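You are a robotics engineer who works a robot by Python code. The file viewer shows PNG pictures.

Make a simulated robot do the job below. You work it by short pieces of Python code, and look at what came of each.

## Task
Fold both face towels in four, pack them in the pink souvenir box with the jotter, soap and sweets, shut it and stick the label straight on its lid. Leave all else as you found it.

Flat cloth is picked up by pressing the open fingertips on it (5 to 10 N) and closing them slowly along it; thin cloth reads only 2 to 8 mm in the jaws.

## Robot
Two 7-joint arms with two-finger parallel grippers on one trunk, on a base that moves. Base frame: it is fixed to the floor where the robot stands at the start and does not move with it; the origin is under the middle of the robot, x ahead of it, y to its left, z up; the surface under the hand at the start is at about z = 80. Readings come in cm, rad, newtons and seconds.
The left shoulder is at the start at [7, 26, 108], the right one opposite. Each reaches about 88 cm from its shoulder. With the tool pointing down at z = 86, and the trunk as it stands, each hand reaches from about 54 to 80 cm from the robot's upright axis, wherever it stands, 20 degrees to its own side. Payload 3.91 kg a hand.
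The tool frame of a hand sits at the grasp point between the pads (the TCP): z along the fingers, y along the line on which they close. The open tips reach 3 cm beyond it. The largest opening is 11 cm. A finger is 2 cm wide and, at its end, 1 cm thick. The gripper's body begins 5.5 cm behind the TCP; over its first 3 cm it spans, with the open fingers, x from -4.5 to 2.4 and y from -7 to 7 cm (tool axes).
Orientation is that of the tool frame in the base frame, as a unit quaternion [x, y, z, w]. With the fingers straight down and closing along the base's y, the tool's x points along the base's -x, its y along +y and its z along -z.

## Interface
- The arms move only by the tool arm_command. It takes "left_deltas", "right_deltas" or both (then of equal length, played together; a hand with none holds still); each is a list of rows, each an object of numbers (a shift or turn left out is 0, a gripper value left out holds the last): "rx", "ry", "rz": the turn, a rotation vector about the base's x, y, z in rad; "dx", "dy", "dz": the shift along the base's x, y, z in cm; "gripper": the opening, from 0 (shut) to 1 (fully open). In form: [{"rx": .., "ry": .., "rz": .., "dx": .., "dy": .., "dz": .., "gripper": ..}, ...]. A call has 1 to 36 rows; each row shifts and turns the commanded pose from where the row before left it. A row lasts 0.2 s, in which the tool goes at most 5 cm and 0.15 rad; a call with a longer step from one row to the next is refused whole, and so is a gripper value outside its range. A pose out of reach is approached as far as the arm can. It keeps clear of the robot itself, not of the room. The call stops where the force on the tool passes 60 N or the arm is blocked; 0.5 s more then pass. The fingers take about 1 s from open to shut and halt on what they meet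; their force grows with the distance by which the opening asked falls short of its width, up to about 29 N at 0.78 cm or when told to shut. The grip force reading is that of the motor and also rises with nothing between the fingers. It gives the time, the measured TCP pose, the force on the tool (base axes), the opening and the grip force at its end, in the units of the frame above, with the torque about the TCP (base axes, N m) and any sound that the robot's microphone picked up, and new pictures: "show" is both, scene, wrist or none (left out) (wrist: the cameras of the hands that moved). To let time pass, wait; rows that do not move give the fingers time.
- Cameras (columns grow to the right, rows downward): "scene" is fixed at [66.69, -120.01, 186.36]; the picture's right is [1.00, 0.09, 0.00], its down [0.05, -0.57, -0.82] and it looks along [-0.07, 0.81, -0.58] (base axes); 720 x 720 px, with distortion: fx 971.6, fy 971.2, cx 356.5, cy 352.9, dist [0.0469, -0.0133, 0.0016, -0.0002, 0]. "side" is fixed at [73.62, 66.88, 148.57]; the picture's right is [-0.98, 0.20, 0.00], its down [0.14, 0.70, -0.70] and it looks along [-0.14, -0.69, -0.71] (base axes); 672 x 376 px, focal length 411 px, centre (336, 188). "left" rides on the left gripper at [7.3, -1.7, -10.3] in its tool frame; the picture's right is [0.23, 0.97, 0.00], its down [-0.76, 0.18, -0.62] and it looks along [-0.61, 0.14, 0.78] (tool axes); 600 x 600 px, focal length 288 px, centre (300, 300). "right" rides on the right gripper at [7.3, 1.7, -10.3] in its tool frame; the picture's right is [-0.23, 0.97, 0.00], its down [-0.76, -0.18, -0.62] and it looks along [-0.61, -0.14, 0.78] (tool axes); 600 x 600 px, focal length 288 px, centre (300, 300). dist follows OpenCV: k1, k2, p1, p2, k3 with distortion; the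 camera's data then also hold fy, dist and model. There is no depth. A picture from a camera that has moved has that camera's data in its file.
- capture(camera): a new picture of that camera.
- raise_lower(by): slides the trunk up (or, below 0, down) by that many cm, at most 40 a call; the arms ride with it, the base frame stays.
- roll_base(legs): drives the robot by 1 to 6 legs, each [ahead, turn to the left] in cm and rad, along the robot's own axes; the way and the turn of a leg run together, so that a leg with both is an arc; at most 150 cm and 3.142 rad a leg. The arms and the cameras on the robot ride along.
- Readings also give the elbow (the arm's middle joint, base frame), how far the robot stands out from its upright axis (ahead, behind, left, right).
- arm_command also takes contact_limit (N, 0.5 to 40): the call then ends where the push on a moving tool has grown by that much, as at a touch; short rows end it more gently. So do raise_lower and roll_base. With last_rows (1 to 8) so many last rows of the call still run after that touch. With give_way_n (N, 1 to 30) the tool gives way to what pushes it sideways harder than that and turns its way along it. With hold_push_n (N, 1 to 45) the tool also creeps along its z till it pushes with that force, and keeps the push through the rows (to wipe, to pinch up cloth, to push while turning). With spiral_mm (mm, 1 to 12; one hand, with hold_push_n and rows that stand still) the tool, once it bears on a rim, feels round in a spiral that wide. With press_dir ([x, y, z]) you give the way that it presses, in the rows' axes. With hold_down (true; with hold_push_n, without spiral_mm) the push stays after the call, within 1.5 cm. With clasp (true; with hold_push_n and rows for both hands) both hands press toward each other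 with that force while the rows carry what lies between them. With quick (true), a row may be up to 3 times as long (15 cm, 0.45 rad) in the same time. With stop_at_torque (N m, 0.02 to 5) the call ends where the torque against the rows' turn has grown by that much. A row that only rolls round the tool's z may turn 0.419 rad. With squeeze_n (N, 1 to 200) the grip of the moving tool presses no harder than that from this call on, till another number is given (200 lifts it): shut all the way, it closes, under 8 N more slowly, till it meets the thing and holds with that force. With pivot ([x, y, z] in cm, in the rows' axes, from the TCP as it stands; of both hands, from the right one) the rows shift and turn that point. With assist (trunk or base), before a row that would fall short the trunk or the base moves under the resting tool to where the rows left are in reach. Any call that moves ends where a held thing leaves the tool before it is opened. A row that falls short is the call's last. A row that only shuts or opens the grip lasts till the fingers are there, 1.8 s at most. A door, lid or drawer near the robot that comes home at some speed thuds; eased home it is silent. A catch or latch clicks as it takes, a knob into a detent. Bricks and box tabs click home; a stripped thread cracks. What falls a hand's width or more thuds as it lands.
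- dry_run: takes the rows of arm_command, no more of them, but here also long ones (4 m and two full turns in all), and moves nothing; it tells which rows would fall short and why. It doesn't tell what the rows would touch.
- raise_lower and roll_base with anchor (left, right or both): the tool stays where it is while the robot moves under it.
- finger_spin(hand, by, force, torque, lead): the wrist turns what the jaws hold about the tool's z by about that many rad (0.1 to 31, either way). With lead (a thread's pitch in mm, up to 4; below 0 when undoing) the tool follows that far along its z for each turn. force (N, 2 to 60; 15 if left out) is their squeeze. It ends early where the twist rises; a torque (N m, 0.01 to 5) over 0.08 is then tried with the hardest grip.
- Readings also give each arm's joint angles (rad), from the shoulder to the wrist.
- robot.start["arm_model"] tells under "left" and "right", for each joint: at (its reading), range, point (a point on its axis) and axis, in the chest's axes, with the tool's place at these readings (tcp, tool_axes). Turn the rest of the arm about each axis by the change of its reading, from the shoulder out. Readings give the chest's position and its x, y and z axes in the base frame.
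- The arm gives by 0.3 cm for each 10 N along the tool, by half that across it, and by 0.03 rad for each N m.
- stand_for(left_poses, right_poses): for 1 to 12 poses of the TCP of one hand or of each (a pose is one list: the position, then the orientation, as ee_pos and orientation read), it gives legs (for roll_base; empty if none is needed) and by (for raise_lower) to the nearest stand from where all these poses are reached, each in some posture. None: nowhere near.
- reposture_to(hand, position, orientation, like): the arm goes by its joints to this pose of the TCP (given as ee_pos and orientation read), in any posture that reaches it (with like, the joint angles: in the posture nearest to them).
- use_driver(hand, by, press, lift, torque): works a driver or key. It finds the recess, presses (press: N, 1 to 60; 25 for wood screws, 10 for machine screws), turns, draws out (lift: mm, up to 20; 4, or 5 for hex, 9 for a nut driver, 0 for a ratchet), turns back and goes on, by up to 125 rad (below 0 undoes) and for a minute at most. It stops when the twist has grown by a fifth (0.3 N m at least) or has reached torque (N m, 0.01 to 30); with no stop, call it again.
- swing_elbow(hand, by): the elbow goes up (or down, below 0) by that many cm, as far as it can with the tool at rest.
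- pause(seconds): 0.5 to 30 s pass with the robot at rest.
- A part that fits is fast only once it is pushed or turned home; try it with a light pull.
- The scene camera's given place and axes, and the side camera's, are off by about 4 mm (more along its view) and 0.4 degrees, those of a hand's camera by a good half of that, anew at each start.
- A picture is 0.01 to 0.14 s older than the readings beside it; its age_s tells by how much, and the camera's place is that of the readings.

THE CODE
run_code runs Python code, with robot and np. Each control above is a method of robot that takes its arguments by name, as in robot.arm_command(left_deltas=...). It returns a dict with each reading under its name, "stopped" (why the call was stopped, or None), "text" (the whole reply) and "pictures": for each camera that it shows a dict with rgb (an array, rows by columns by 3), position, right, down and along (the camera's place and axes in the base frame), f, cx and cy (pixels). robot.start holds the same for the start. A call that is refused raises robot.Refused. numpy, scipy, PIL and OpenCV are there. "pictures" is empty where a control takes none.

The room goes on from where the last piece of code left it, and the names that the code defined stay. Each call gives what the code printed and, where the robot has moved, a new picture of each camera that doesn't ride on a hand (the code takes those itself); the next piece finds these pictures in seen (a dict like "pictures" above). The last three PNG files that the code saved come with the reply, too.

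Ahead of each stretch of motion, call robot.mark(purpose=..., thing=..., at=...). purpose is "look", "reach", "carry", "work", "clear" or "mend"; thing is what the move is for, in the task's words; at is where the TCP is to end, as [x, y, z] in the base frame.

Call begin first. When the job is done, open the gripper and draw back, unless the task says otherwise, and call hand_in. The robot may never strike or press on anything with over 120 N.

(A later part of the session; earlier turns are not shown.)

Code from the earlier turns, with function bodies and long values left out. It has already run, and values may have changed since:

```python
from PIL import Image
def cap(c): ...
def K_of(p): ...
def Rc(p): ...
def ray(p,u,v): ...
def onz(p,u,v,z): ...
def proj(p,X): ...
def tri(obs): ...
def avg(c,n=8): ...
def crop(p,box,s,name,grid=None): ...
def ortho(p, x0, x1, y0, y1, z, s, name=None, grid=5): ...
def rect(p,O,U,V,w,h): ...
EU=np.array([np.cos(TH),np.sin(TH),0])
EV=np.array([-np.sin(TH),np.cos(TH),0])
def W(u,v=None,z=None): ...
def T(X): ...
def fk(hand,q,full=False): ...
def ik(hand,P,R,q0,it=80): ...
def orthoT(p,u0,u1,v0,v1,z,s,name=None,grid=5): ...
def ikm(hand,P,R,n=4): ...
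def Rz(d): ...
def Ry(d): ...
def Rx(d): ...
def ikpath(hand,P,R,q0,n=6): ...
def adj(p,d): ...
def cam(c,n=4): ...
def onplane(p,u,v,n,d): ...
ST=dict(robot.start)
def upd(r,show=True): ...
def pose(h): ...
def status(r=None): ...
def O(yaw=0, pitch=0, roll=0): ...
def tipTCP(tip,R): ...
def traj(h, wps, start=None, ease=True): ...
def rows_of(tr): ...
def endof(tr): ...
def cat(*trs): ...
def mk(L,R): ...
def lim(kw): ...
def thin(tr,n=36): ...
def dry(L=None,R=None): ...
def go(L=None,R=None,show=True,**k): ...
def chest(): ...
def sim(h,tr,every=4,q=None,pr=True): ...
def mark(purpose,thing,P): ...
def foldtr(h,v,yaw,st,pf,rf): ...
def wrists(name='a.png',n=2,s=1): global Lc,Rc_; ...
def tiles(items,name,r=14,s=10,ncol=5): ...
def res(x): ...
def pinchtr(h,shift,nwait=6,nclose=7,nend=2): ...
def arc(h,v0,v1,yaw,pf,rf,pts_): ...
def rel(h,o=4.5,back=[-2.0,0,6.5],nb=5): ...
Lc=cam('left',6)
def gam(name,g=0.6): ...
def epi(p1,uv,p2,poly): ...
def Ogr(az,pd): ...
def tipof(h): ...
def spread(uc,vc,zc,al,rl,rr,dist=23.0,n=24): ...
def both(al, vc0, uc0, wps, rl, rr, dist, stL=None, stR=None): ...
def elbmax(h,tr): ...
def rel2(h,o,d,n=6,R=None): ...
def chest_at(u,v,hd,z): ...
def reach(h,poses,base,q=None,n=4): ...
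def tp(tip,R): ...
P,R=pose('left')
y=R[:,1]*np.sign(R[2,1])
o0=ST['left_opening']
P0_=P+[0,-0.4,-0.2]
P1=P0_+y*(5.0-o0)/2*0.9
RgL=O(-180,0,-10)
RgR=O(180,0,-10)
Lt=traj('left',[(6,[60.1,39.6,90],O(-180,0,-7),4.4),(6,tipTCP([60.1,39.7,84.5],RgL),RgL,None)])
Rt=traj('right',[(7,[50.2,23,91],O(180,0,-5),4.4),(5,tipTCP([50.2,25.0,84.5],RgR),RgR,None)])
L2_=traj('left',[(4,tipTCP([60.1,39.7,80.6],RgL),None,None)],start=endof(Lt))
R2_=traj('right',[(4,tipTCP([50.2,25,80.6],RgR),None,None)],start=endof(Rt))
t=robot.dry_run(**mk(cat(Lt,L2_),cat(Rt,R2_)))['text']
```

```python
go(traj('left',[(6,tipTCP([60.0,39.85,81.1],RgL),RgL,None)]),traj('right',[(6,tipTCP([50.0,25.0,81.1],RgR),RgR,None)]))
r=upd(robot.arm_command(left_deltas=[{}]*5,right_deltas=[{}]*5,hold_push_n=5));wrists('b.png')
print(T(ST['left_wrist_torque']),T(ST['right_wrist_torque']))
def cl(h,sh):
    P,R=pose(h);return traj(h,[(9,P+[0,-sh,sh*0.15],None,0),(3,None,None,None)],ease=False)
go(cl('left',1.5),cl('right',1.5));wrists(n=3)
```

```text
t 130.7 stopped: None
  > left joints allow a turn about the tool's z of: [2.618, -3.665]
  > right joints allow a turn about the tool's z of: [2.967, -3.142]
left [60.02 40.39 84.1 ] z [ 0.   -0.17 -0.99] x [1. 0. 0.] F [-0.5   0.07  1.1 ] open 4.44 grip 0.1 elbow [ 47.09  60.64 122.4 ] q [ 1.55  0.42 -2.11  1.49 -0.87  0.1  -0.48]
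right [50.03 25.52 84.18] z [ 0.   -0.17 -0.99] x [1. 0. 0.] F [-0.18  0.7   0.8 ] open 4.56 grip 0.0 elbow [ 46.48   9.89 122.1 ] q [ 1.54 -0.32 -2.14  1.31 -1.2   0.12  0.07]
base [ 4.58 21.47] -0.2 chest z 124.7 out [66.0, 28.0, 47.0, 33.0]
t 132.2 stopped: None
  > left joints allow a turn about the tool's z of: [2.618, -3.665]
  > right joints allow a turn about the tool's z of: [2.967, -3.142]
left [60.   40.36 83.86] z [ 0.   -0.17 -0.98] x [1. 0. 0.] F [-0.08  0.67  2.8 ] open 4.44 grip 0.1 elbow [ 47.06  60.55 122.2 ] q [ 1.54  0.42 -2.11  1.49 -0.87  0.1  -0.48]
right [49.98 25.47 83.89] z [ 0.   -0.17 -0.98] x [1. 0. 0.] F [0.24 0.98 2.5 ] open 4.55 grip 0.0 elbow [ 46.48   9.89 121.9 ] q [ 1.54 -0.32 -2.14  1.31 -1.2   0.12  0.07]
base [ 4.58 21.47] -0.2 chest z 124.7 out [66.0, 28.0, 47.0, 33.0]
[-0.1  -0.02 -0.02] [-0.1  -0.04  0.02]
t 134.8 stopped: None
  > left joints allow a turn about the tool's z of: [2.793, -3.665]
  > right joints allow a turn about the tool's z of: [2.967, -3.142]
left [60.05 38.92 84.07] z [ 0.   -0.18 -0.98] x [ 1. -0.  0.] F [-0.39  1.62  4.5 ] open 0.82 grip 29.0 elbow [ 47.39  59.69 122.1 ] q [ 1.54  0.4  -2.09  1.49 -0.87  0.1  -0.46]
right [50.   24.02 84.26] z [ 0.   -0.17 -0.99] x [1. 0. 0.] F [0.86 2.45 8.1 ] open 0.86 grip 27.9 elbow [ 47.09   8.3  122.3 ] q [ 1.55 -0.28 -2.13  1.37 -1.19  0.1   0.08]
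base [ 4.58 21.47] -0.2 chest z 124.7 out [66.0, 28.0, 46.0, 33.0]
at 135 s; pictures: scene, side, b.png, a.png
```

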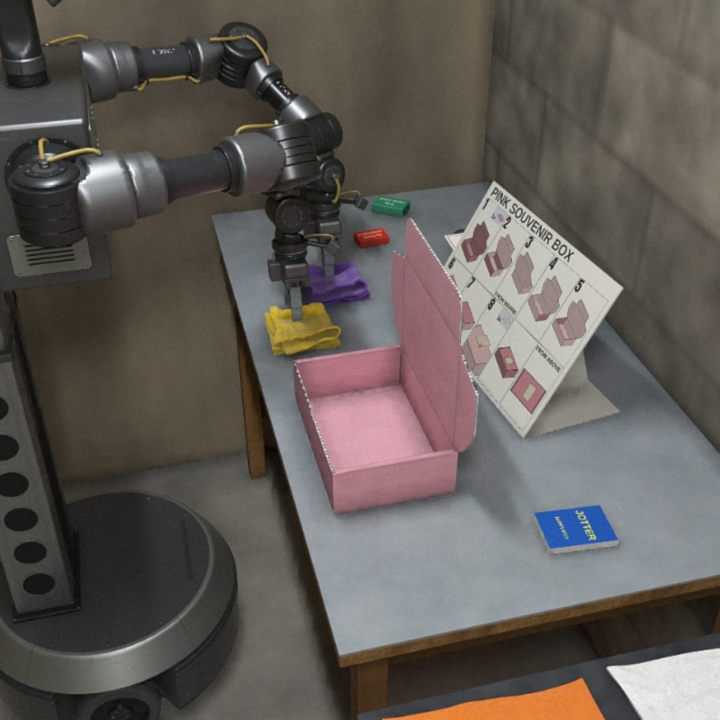

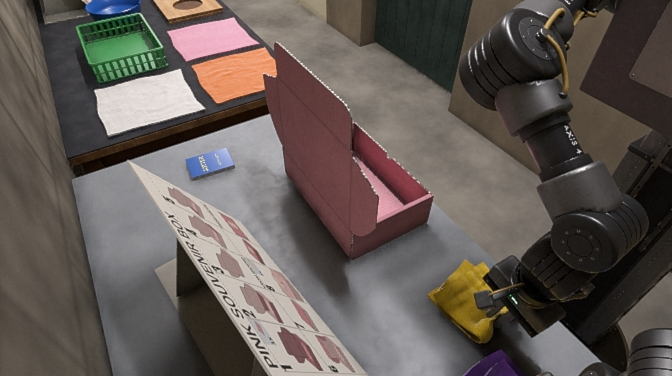

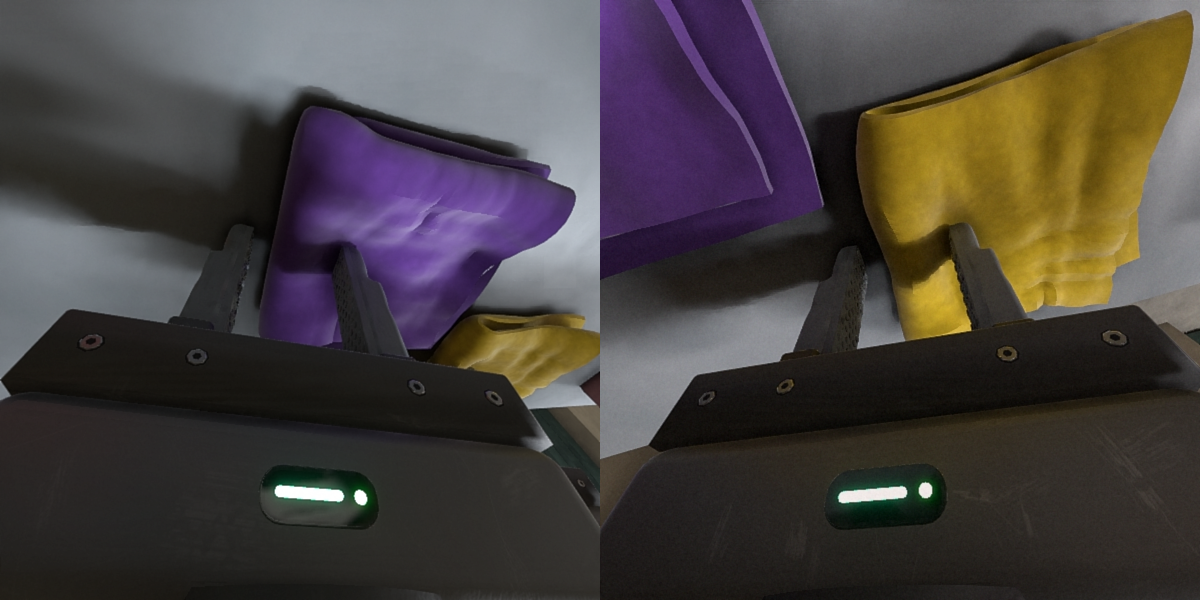

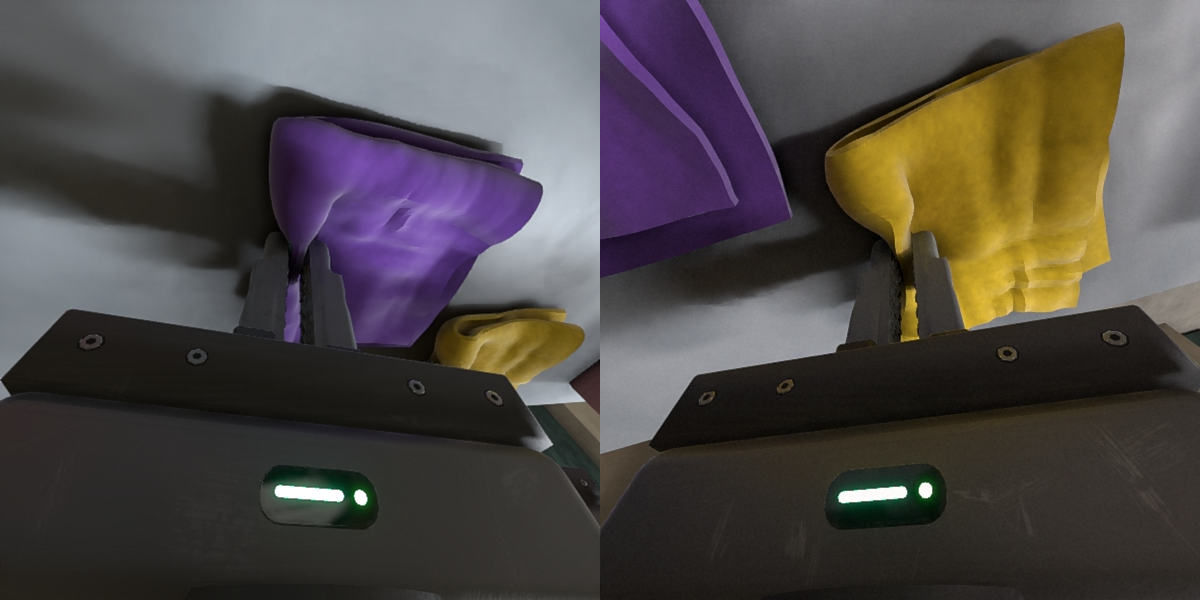

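```python
def tw(n,tip,R,o=None): return (n,tipTCP(tip,R),R,o)
Lt=traj('left',[tw(5,[60,37,86.5],O(-180,0,-6)),tw(5,[59.5,34.5,94],O(-180)),tw(16,[55,36,104],O(-90,8))])
Rt=traj('right',[tw(5,[50,22,86.5],O(180,0,-6)),tw(5,[50.3,19,94],O(180)),tw(16,[52,10,103.5],O(75,5))])
t=robot.dry_run(**mk(Lt,Rt))['text'];print(t,lim(mk(Lt,Rt)));assert 'every row' in t
mark('carry','folded face towels',Rt[0][-1])
go(Lt,Rt);wrists(n=2)
S=cam('scene');D=cam('side');crop(S,(240,150,420,340),5,'b.png',20);crop(D,(400,150,672,376),4,'c.png',20)
```

```text
every row is in reach {'left_deltas': (26, np.float64(1.85), np.float64(0.119)), 'right_deltas': (26, np.float64(1.86), np.float64(0.139))}
t 140.5 stopped: None
  > left joints allow a turn about the tool's z of: [4.712, -1.396]
  > right joints allow a turn about the tool's z of: [1.047, -5.061]
left [ 54.61  35.82 106.79] z [ 0.13 -0.   -0.99] x [-0.  1. -0.] F [-0.16 -0.16 -0.2 ] open 0.77 grip 27.5 elbow [ 44.83  57.83 140.  ] q [ 2.02  0.35 -1.95  1.97 -1.2   0.17  1.61]
right [ 51.76   9.9  106.19] z [ 0.08 -0.   -1.  ] x [-0.26 -0.96 -0.02] F [-0.13 -0.06 -0.1 ] open 0.79 grip 26.1 elbow [ 45.48 -12.33 139.8 ] q [ 2.01  0.28 -1.92  2.   -1.21  0.21  1.96]
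base [ 4.58 21.47] -0.2 chest z 125.04 out [55.0, 28.0, 43.0, 41.0]
at 142 s; pictures: scene, side, a.png, b.png, c.png
```

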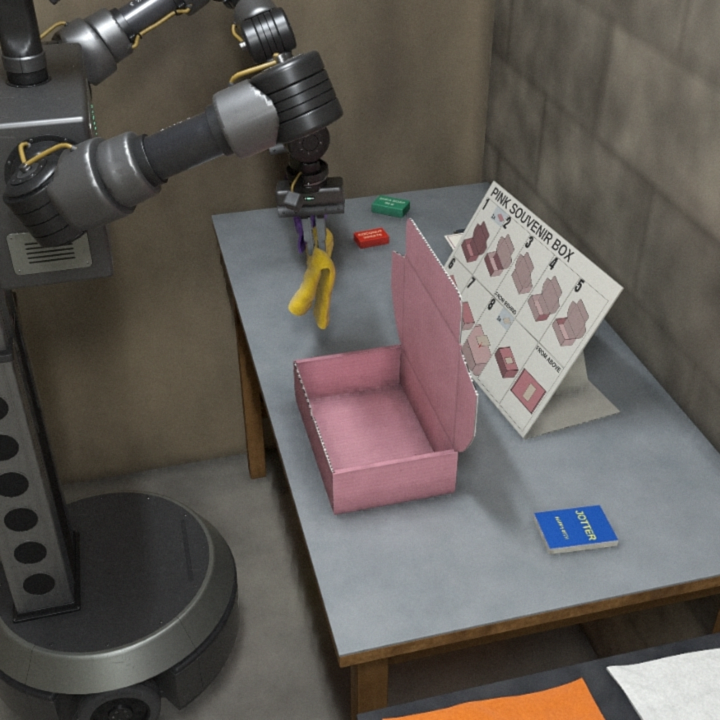

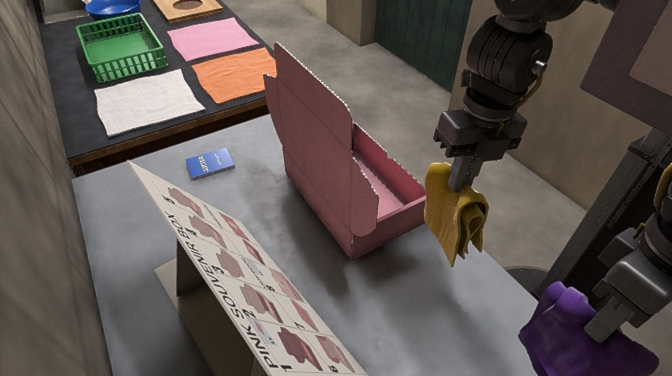

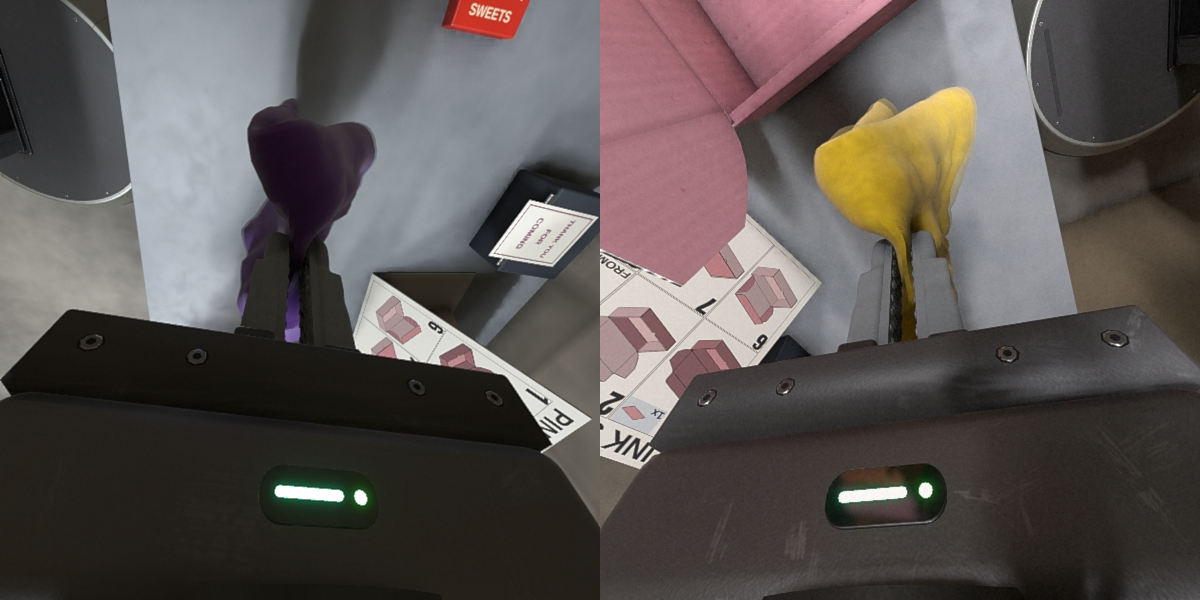

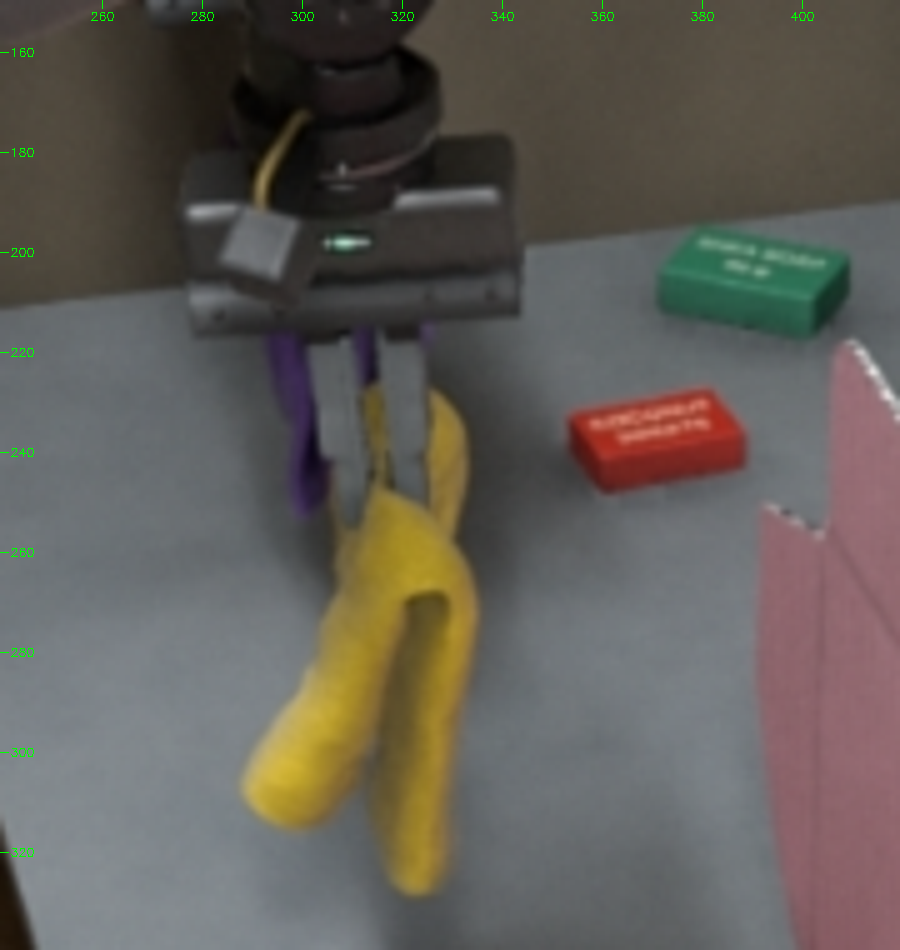

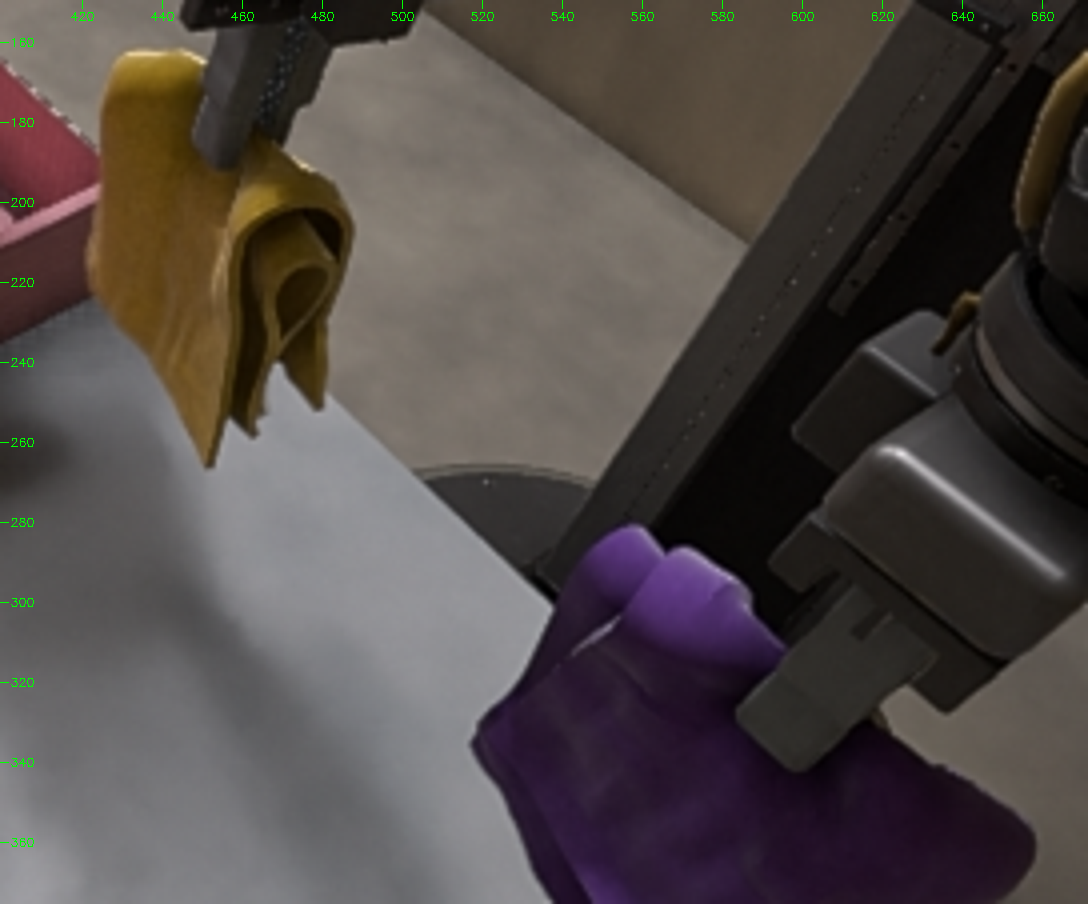

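```python
print(T(onplane(S,323,328.5,EV,3.8)),T(onplane(S,297,315,EV,4.5)),T(onplane(D,452,266.5,EV,16.3)),T(onplane(D,480,252,EV,16.5)),tipof('right'))
print(T(onplane(D,517.5,335,EU,53.5)),T(onplane(S,301,253,EV,29.5)),tipof('left'))
U=55.8
Rt=traj('right',[tw(8,[54,-5,103.5],O(30,6)),tw(6,[U,-12.5,99],O(0,5)),tw(4,[U,-13,93],O(0,4))])
Rd=traj('right',[tw(3,[U,-15.5,90.8],O(0,4,3)),tw(4,[U,-19.5,87.3],O(0,3,7)),tw(4,[U,-22.5,84.2],O(0,2,8)),tw(4,[U,-23.6,82.4],O(0,2,7))],start=endof(Rt))
dry(None,cat(Rt,Rd));sim('right',cat(Rt,Rd),4)
```

```text
[51.45  3.8  91.16] [47.09  4.5  94.27] [56.31 16.3  92.58] [50.3  16.5  92.44] [ 51.99   9.89 103.2 ]
[53.5  28.99 88.2 ] [52.8  29.5  92.02] [ 55.01  35.82 103.82]
{'right_deltas': (33, np.float64(2.5), np.float64(0.113))}
every row is in reach
0 [ 51.76   9.9  106.19] e0.000 [ 2.01  0.28 -1.92  2.   -1.21  0.21  1.96] elb [ 45.48 -12.37 139.79] j5 [ 48.08   9.74 132.55]
4 [ 52.45   3.93 106.34] e0.000 [ 2.02  0.44 -1.94  2.05 -1.23  0.19  2.2 ] elb [ 43.86 -18.1  139.26] j5 [ 48.65   3.87 132.71]
8 [ 53.69  -5.   106.48] e0.000 [ 2.04  0.66 -1.99  2.05 -1.27  0.16  2.4 ] elb [ 40.2  -25.49 138.12] j5 [ 49.67  -4.73 132.84]
12 [ 55.16 -11.02 104.06] e0.000 [ 1.99  0.78 -2.04  1.95 -1.27  0.13  2.57] elb [ 38.34 -29.05 135.65] j5 [ 51.78 -10.57 130.53]
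16 [ 55.58 -12.86  98.48] e0.000 [ 1.88  0.8  -2.07  1.88 -1.2   0.05  2.62] elb [ 38.82 -29.76 132.18] j5 [ 53.19 -12.67 125.11]
20 [ 55.59 -14.54  94.71] e0.000 [ 1.8   0.84 -2.1   1.83 -1.13  0.02  2.53] elb [ 38.25 -30.92 129.74] j5 [ 53.59 -15.33 121.37]
24 [ 55.63 -18.89  91.14] e0.000 [ 1.73  0.93 -2.12  1.71 -1.02  0.08  2.34] elb [ 36.04 -33.28 127.32] j5 [ 53.72 -21.32 117.68]
28 [ 55.69 -22.39  87.82] e0.001 [ 1.66  0.95 -2.15  1.58 -0.95  0.14  2.2 ] elb [ 35.38 -33.92 125.48] j5 [ 54.01 -25.16 114.32]
32 [ 55.7  -23.87  85.55] e0.000 [ 1.61  0.95 -2.17  1.51 -0.91  0.14  2.15] elb [ 35.61 -33.73 124.29] j5 [ 54.15 -26.3  112.08]
33 [ 55.7  -23.97  85.38] e0.000 [ 1.61  0.94 -2.17  1.51 -0.91  0.14  2.15] elb [ 35.65 -33.69 124.21] j5 [ 54.17 -26.32 111.92]
at 143 s; pictures: scene, side
```

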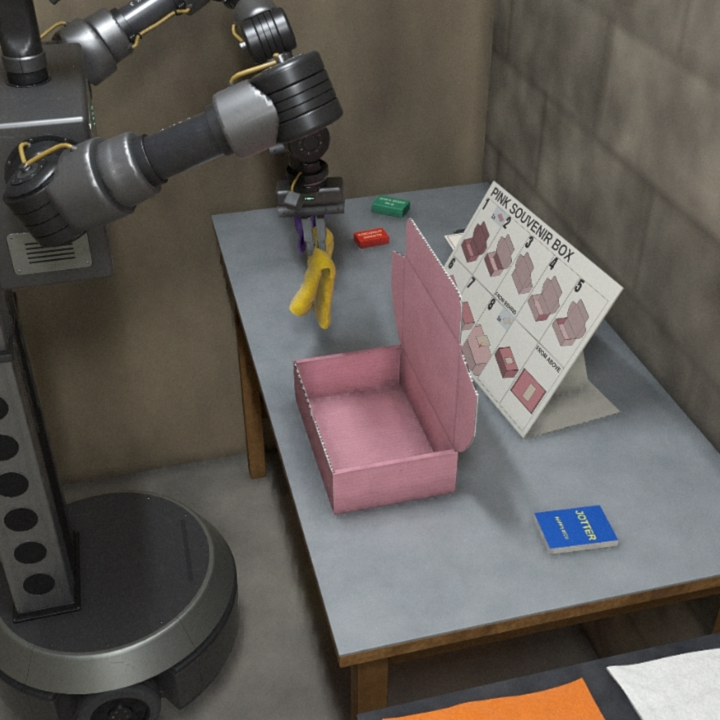

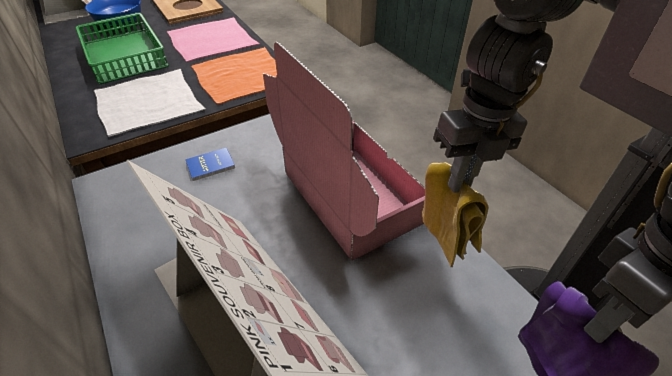

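```python
Rt=traj('right',[tw(8,[53.5,-5,103.5],O(30,4)),tw(6,[55.6,-12.2,99.5],O(0,2)),tw(5,[55.6,-12.7,93.5],O(0,2))])
mark('carry','yellow face towel',[55.7,-24,85.4])
go(None,Rt);wrists(n=2)
S=cam('scene');D=cam('side');crop(S,(280,320,480,520),4.5,'b.png',20)
```

```text
t 147.4 stopped: None
  > right joints allow a turn about the tool's z of: [0.349, -5.585]
left [ 54.63  35.85 106.85] z [ 0.13 -0.   -0.99] x [-0.  1. -0.] F [-0.22 -0.03 -0.3 ] open 0.77 grip 27.5 elbow [ 44.83  57.83 140.1 ] q [ 2.02  0.35 -1.95  1.97 -1.21  0.17  1.6 ]
right [ 55.55 -12.71  96.46] z [ 0.04 -0.   -1.  ] x [-1.   -0.   -0.04] F [-0.03 -0.09 -0.2 ] open 0.78 grip 25.6 elbow [ 39.73 -28.75 131.9 ] q [ 1.86  0.76 -2.13  1.85 -1.16  0.07  2.62]
base [ 4.58 21.47] -0.2 chest z 125.08 out [56.0, 28.0, 43.0, 58.0]
at 149 s; pictures: scene, side, a.png, b.png
```

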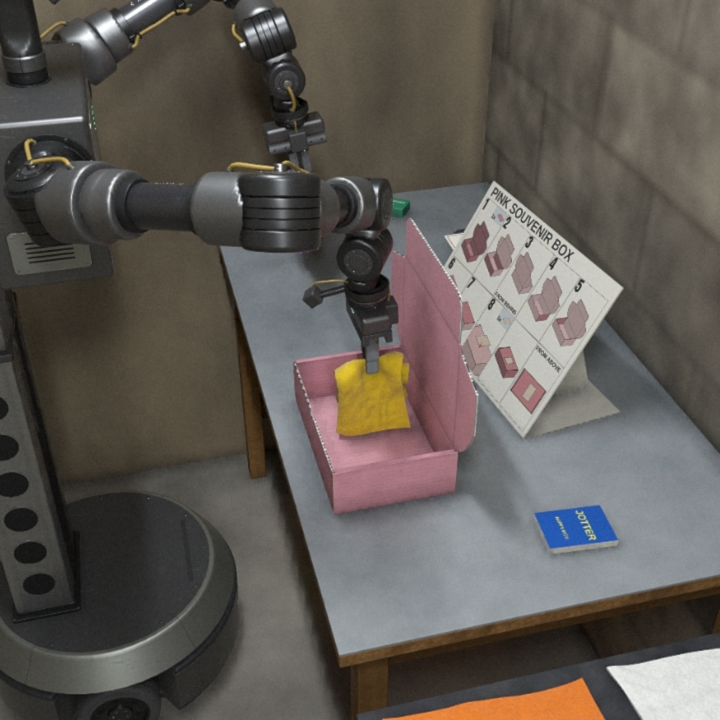

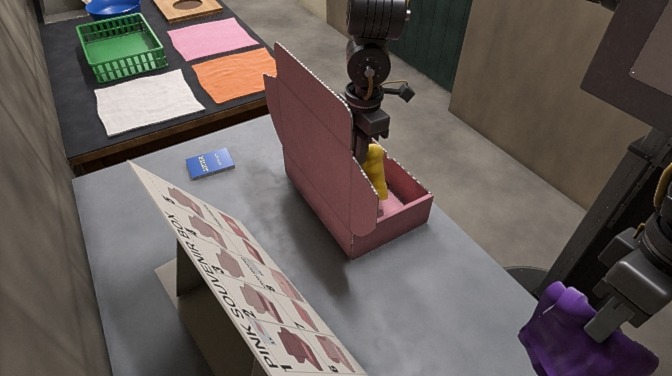

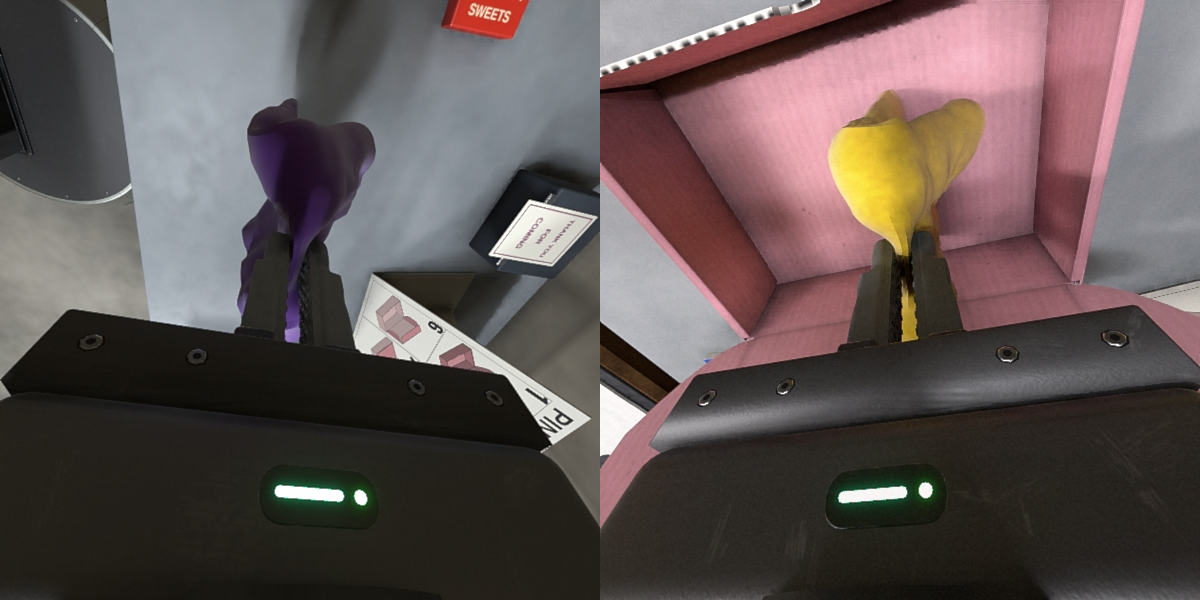

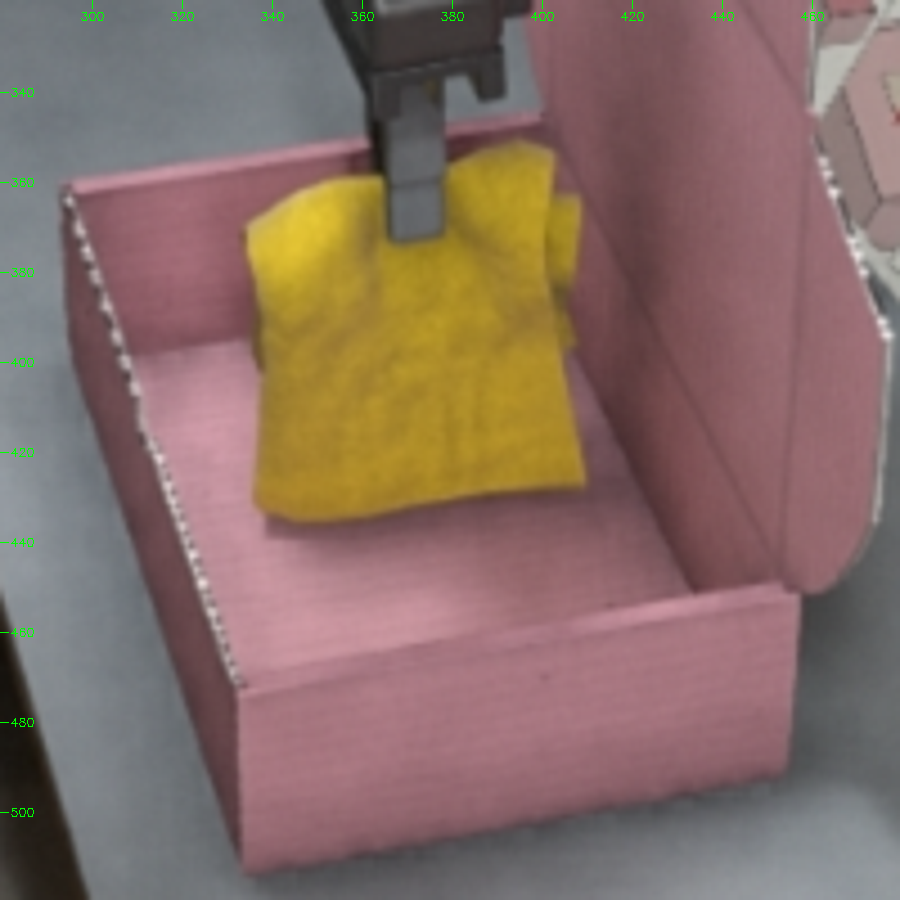

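```python
U=55.7
Rd=traj('right',[tw(4,[U,-13.2,92.4],O(0,2,18)),tw(4,[U,-17,90.3],O(0,2,20)),tw(4,[U,-20.5,87],O(0,2,17)),tw(4,[U,-22.8,84.2],O(0,2,11)),tw(4,[U,-23.7,82.5],O(0,2,7))])
t=robot.dry_run(**mk(None,Rd))['text'];print(t);assert 'every row' in t
go(None,Rd);wrists(n=2)
S=cam('scene');crop(S,(280,320,480,520),4.5,'b.png',20)
orthoT(Rc_,44,66,-32,0,81.5,30,'c.png',grid=2)
```

```text
every row is in reach
t 153.2 stopped: None
  > right joints allow a turn about the tool's z of: [0.873, -5.236]
left [ 54.66  35.85 106.84] z [ 0.13 -0.   -0.99] x [-0.  1. -0.] F [ 0.   0.  -0.2] open 0.77 grip 27.6 elbow [ 44.83  57.83 140.  ] q [ 2.03  0.35 -1.95  1.97 -1.21  0.17  1.6 ]
right [ 55.61 -24.03  85.5 ] z [ 0.04  0.12 -0.99] x [-1.    0.   -0.04] F [ 0.09 -0.03  0.5 ] open 0.76 grip 24.6 elbow [ 35.26 -33.96 123.9 ] q [ 1.59  0.96 -2.13  1.51 -0.93  0.13  2.14]
base [ 4.58 21.47] -0.2 chest z 125.04 out [56.0, 28.0, 43.0, 63.0]
at 153 s; pictures: scene, side, a.png, b.png, c.png
```

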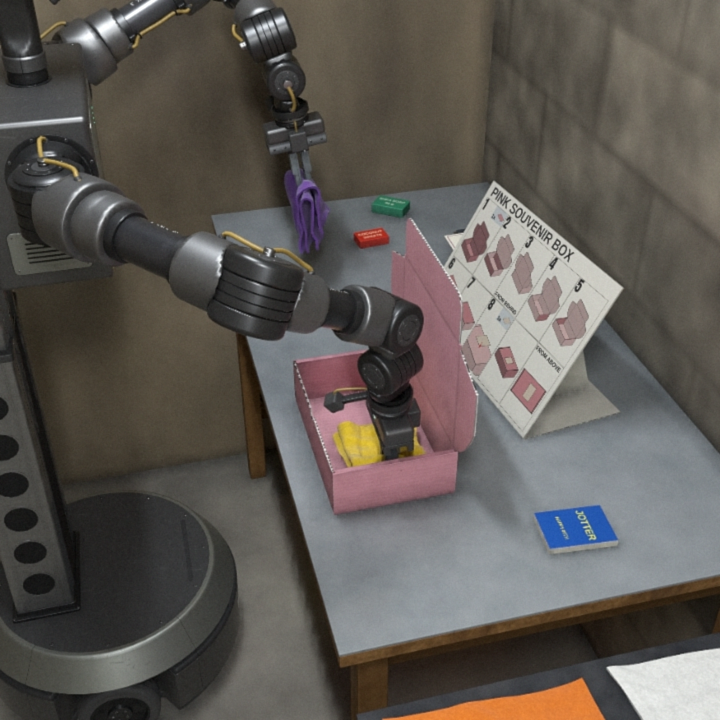

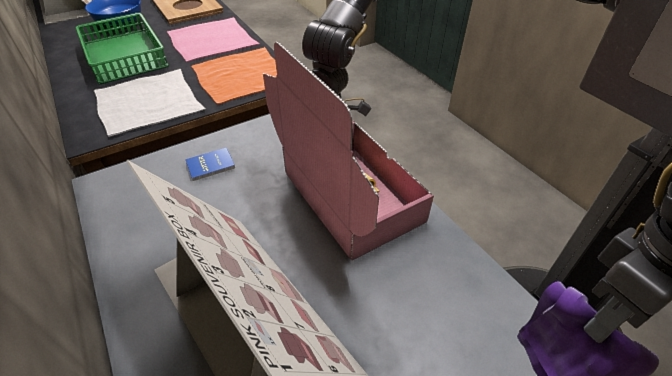

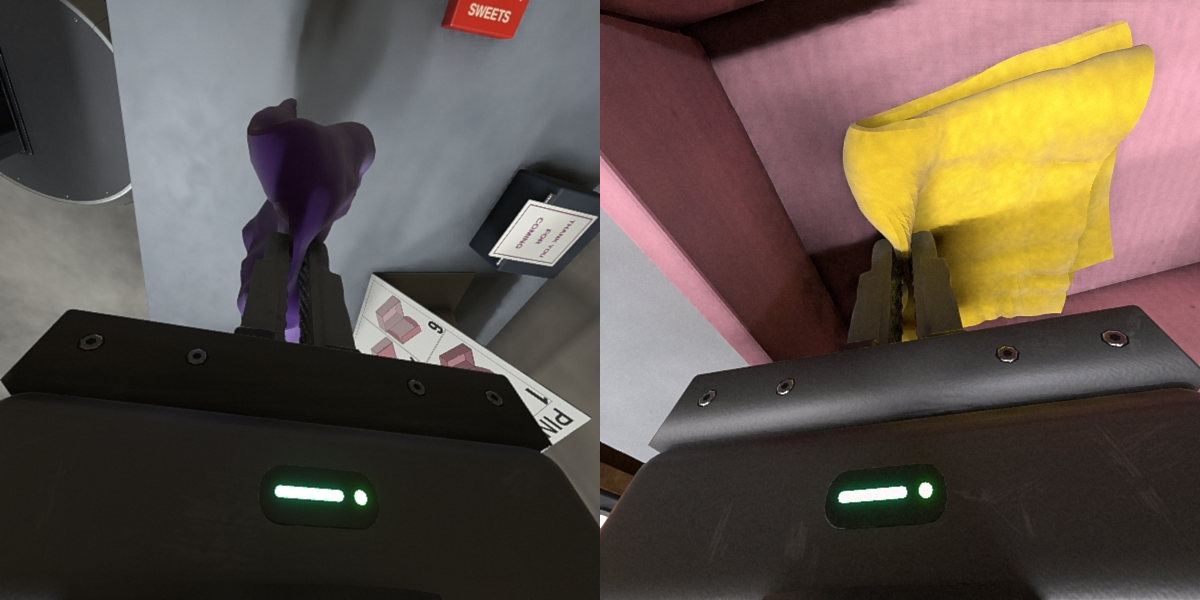

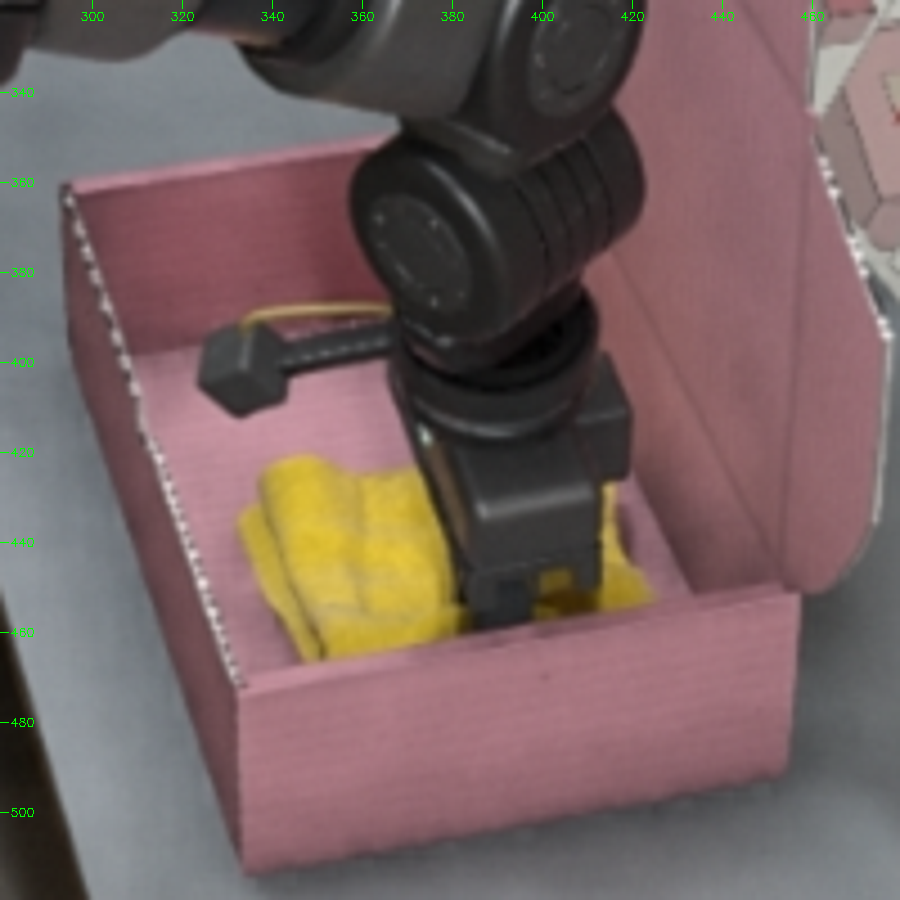

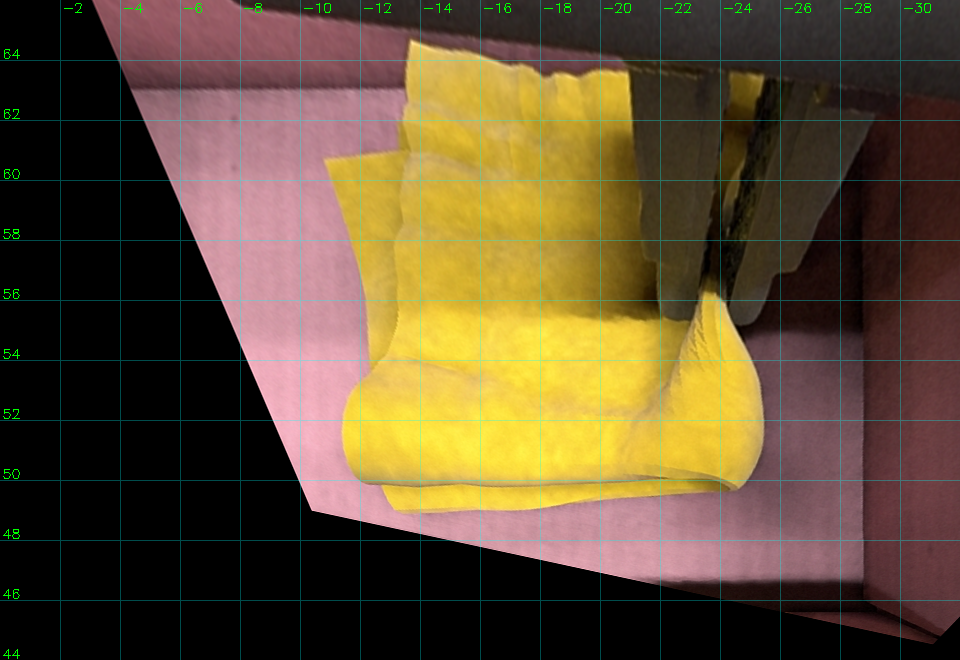

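```python
P,R=pose('right');o0=ST['right_opening']
P1=P+[-0.3,-0.6,-0.1]
Rt=traj('right',[(2,P1,None,None),(4,P1+[0,0,0.3],None,3.0),(5,P1+[0,1.5,8],O(0,2,2),None),(6,[53,-14,101],O(15),None)],start=(P,R,o0))
mark('clear','yellow face towel',[48,-3,104])
go(None,Rt);wrists(n=2)
orthoT(Rc_,44,66,-32,0,81.5,30,'c.png',grid=2)
LP=[tp([54,0,103.5],O(-135,10)),tp([55.7,-14,101],O(-180,14)),tp([55.7,-14,93],O(-180,14,-15)),tp([55.7,-6.5,82.5],O(-180,14,-7))]
for hd in[-30,-35,-40,-45]:
    o2=reach('left',LP,(4.58,21.47,hd,125));print(hd,[(round(float(e),2),q.round(2).tolist()) for e,p,q in o2[2:]])
```

```text
t 157.7 stopped: None
  > right joints allow a turn about the tool's z of: [0.524, -5.411]
left [ 54.63  35.85 106.85] z [ 0.13 -0.   -0.99] x [-0.  1. -0.] F [-0.09  0.03 -0.3 ] open 0.77 grip 27.6 elbow [ 44.83  57.83 140.1 ] q [ 2.02  0.35 -1.95  1.97 -1.21  0.17  1.6 ]
right [ 52.94 -14.   100.97] z [-0. -0. -1.] x [-0.97 -0.26  0.  ] F [-0.09  0.03  0.  ] open 2.96 grip 0.0 elbow [ 37.46 -30.71 133.5 ] q [ 1.93  0.84 -2.05  1.93 -1.3   0.16  2.37]
base [ 4.58 21.47] -0.2 chest z 125.07 out [55.0, 28.0, 43.0, 60.0]
-30 [(0.0, [1.62, -0.1, -1.82, 1.22, -1.17, -0.18, 0.31]), (0.0, [1.47, -0.04, -1.94, 1.28, -1.15, -0.27, 0.31])]
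-35 [(0.0, [1.81, -0.06, -2.18, 1.42, -0.89, -0.02, 0.59]), (0.0, [1.65, -0.04, -2.3, 1.47, -0.88, -0.12, 0.58])]
-40 [(0.0, [1.82, 0.06, -2.17, 1.53, -0.92, -0.08, 0.65]), (0.0, [1.66, 0.08, -2.29, 1.57, -0.9, -0.18, 0.63])]
-45 [(0.0, [1.82, 0.18, -2.17, 1.64, -0.96, -0.14, 0.7]), (0.0, [1.66, 0.2, -2.28, 1.67, -0.93, -0.24, 0.68])]
at 158 s; pictures: scene, side, a.png, c.png
```

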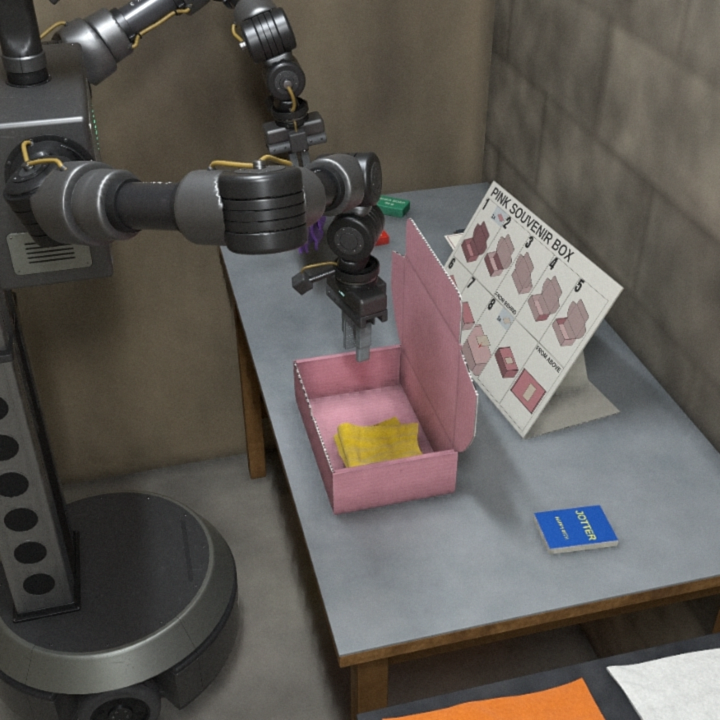

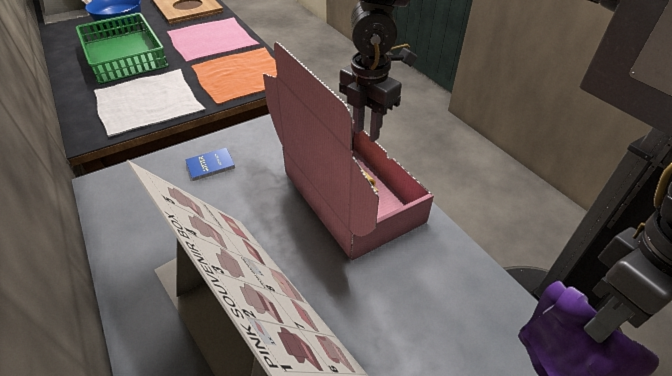

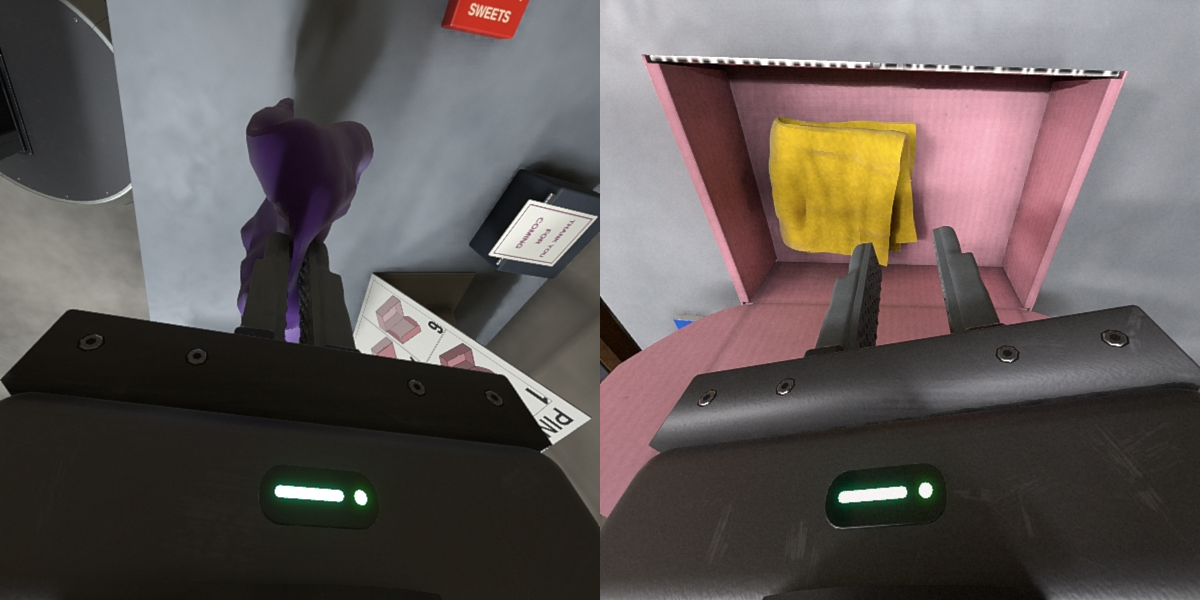

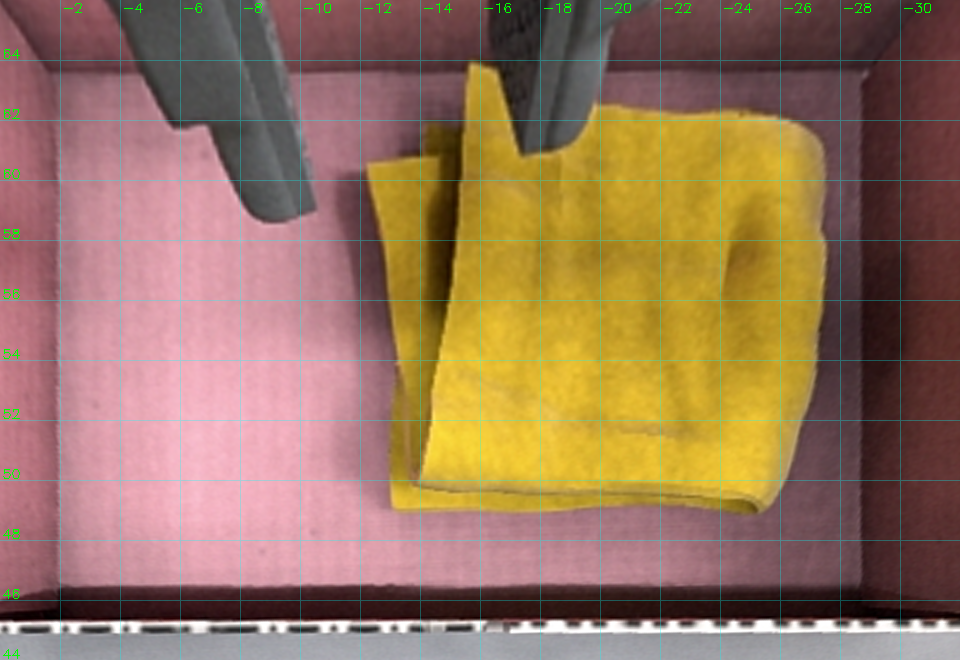

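```python
print(T(onplane(S,323.5,402,EV,-25)),T(onplane(S,333,412,EV,-25)))
mark('carry','purple face towel',[54.5,-6.5,85.5])
upd(robot.roll_base(legs=[[0,-0.57]]))
U=54.8
Lt=traj('left',[tw(8,[53.5,-9,103],O(-165,9)),tw(7,[U,-16.5,97],O(-180,9,-6))])
Ld=traj('left',[tw(4,[U,-16.3,94.6],O(-180,9,-18)),tw(4,[U,-13,92],O(-180,9,-20)),tw(4,[U,-9.8,88],O(-180,9,-17)),tw(4,[U,-7.6,84.6],O(-180,9,-11)),tw(4,[U,-6.6,82.6],O(-180,9,-7))],start=endof(Lt))
dry(cat(Lt,Ld),None);sim('left',cat(Lt,Ld),4)
```

```text
[ 45.28 -25.    98.  ] [ 46.66 -25.    95.84]
t 160.1 stopped: None
left [ 54.3    6.2  106.85] z [ 0.11 -0.08 -0.99] x [ 0.54  0.84 -0.01] F [-0.22  0.29 -0.1 ] open 0.76 grip 26.6 elbow [ 58.08  29.99 140.  ] q [ 2.02  0.35 -1.95  1.97 -1.2   0.17  1.6 ]
right [ 25.69 -34.72 100.96] z [-0.01  0.   -1.  ] x [-0.95  0.31  0.01] F [-0.03  0.22  0.1 ] open 2.96 grip 0.1 elbow [  3.57 -40.35 133.4 ] q [ 1.93  0.84 -2.05  1.93 -1.3   0.16  2.37]
base [ 4.82 21.74] -33.5 chest z 125.07 out [55.0, 28.0, 43.0, 60.0]
{'left_deltas': (35, np.float64(2.58), np.float64(0.111))}
every row is in reach
0 [ 54.3    6.2  106.85] e0.000 [ 2.02  0.35 -1.95  1.97 -1.21  0.17  1.6 ] elb [ 58.07  29.97 140.01] j5 [ 50.32   9.   133.07]
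4 [ 53.67  -0.07 106.61] e0.000 [ 2.01  0.16 -1.99  1.75 -1.2   0.25  1.23] elb [ 55.25  23.15 140.18] j5 [ 48.8    1.93 132.66]
8 [ 53.03  -9.   105.96] e0.000 [ 2.   -0.13 -2.1   1.35 -1.17  0.4   0.73] elb [ 49.17  14.29 139.12] j5 [ 46.32  -7.62 131.37]
12 [ 53.82 -14.33 102.17] e0.000 [ 1.91 -0.25 -2.19  1.12 -1.05  0.41  0.52] elb [ 47.13  10.77 135.27] j5 [ 46.89 -11.26 127.34]
16 [ 54.33 -16.13  99.67] e0.000 [ 1.85 -0.24 -2.21  1.1  -0.96  0.35  0.46] elb [ 47.68  10.58 133.31] j5 [ 47.87 -11.24 124.82]
20 [ 54.33 -14.82  96.79] e0.001 [ 1.8  -0.08 -2.15  1.35 -0.81  0.06  0.54] elb [ 52.38  14.68 132.  ] j5 [ 49.78  -6.2  121.71]
24 [ 54.33 -11.17  93.89] e0.000 [ 1.77  0.01 -2.18  1.5  -0.77 -0.07  0.55] elb [ 54.64  17.14 130.81] j5 [ 50.59  -2.65 118.97]
28 [54.33 -8.36 89.92] e0.000 [ 1.72  0.02 -2.22  1.51 -0.77 -0.09  0.54] elb [ 55.09  17.31 128.69] j5 [ 50.77  -1.58 115.54]
32 [54.33 -6.75 86.85] e0.000 [ 1.67 -0.02 -2.27  1.45 -0.81 -0.04  0.53] elb [ 54.3   16.05 126.88] j5 [ 50.45  -2.39 112.96]
35 [54.33 -6.24 85.54] e0.000 [ 1.65 -0.05 -2.29  1.41 -0.84 -0.01  0.52] elb [ 53.7   15.25 125.97] j5 [ 50.23  -3.05 111.79]
at 160 s; pictures: scene, side
```

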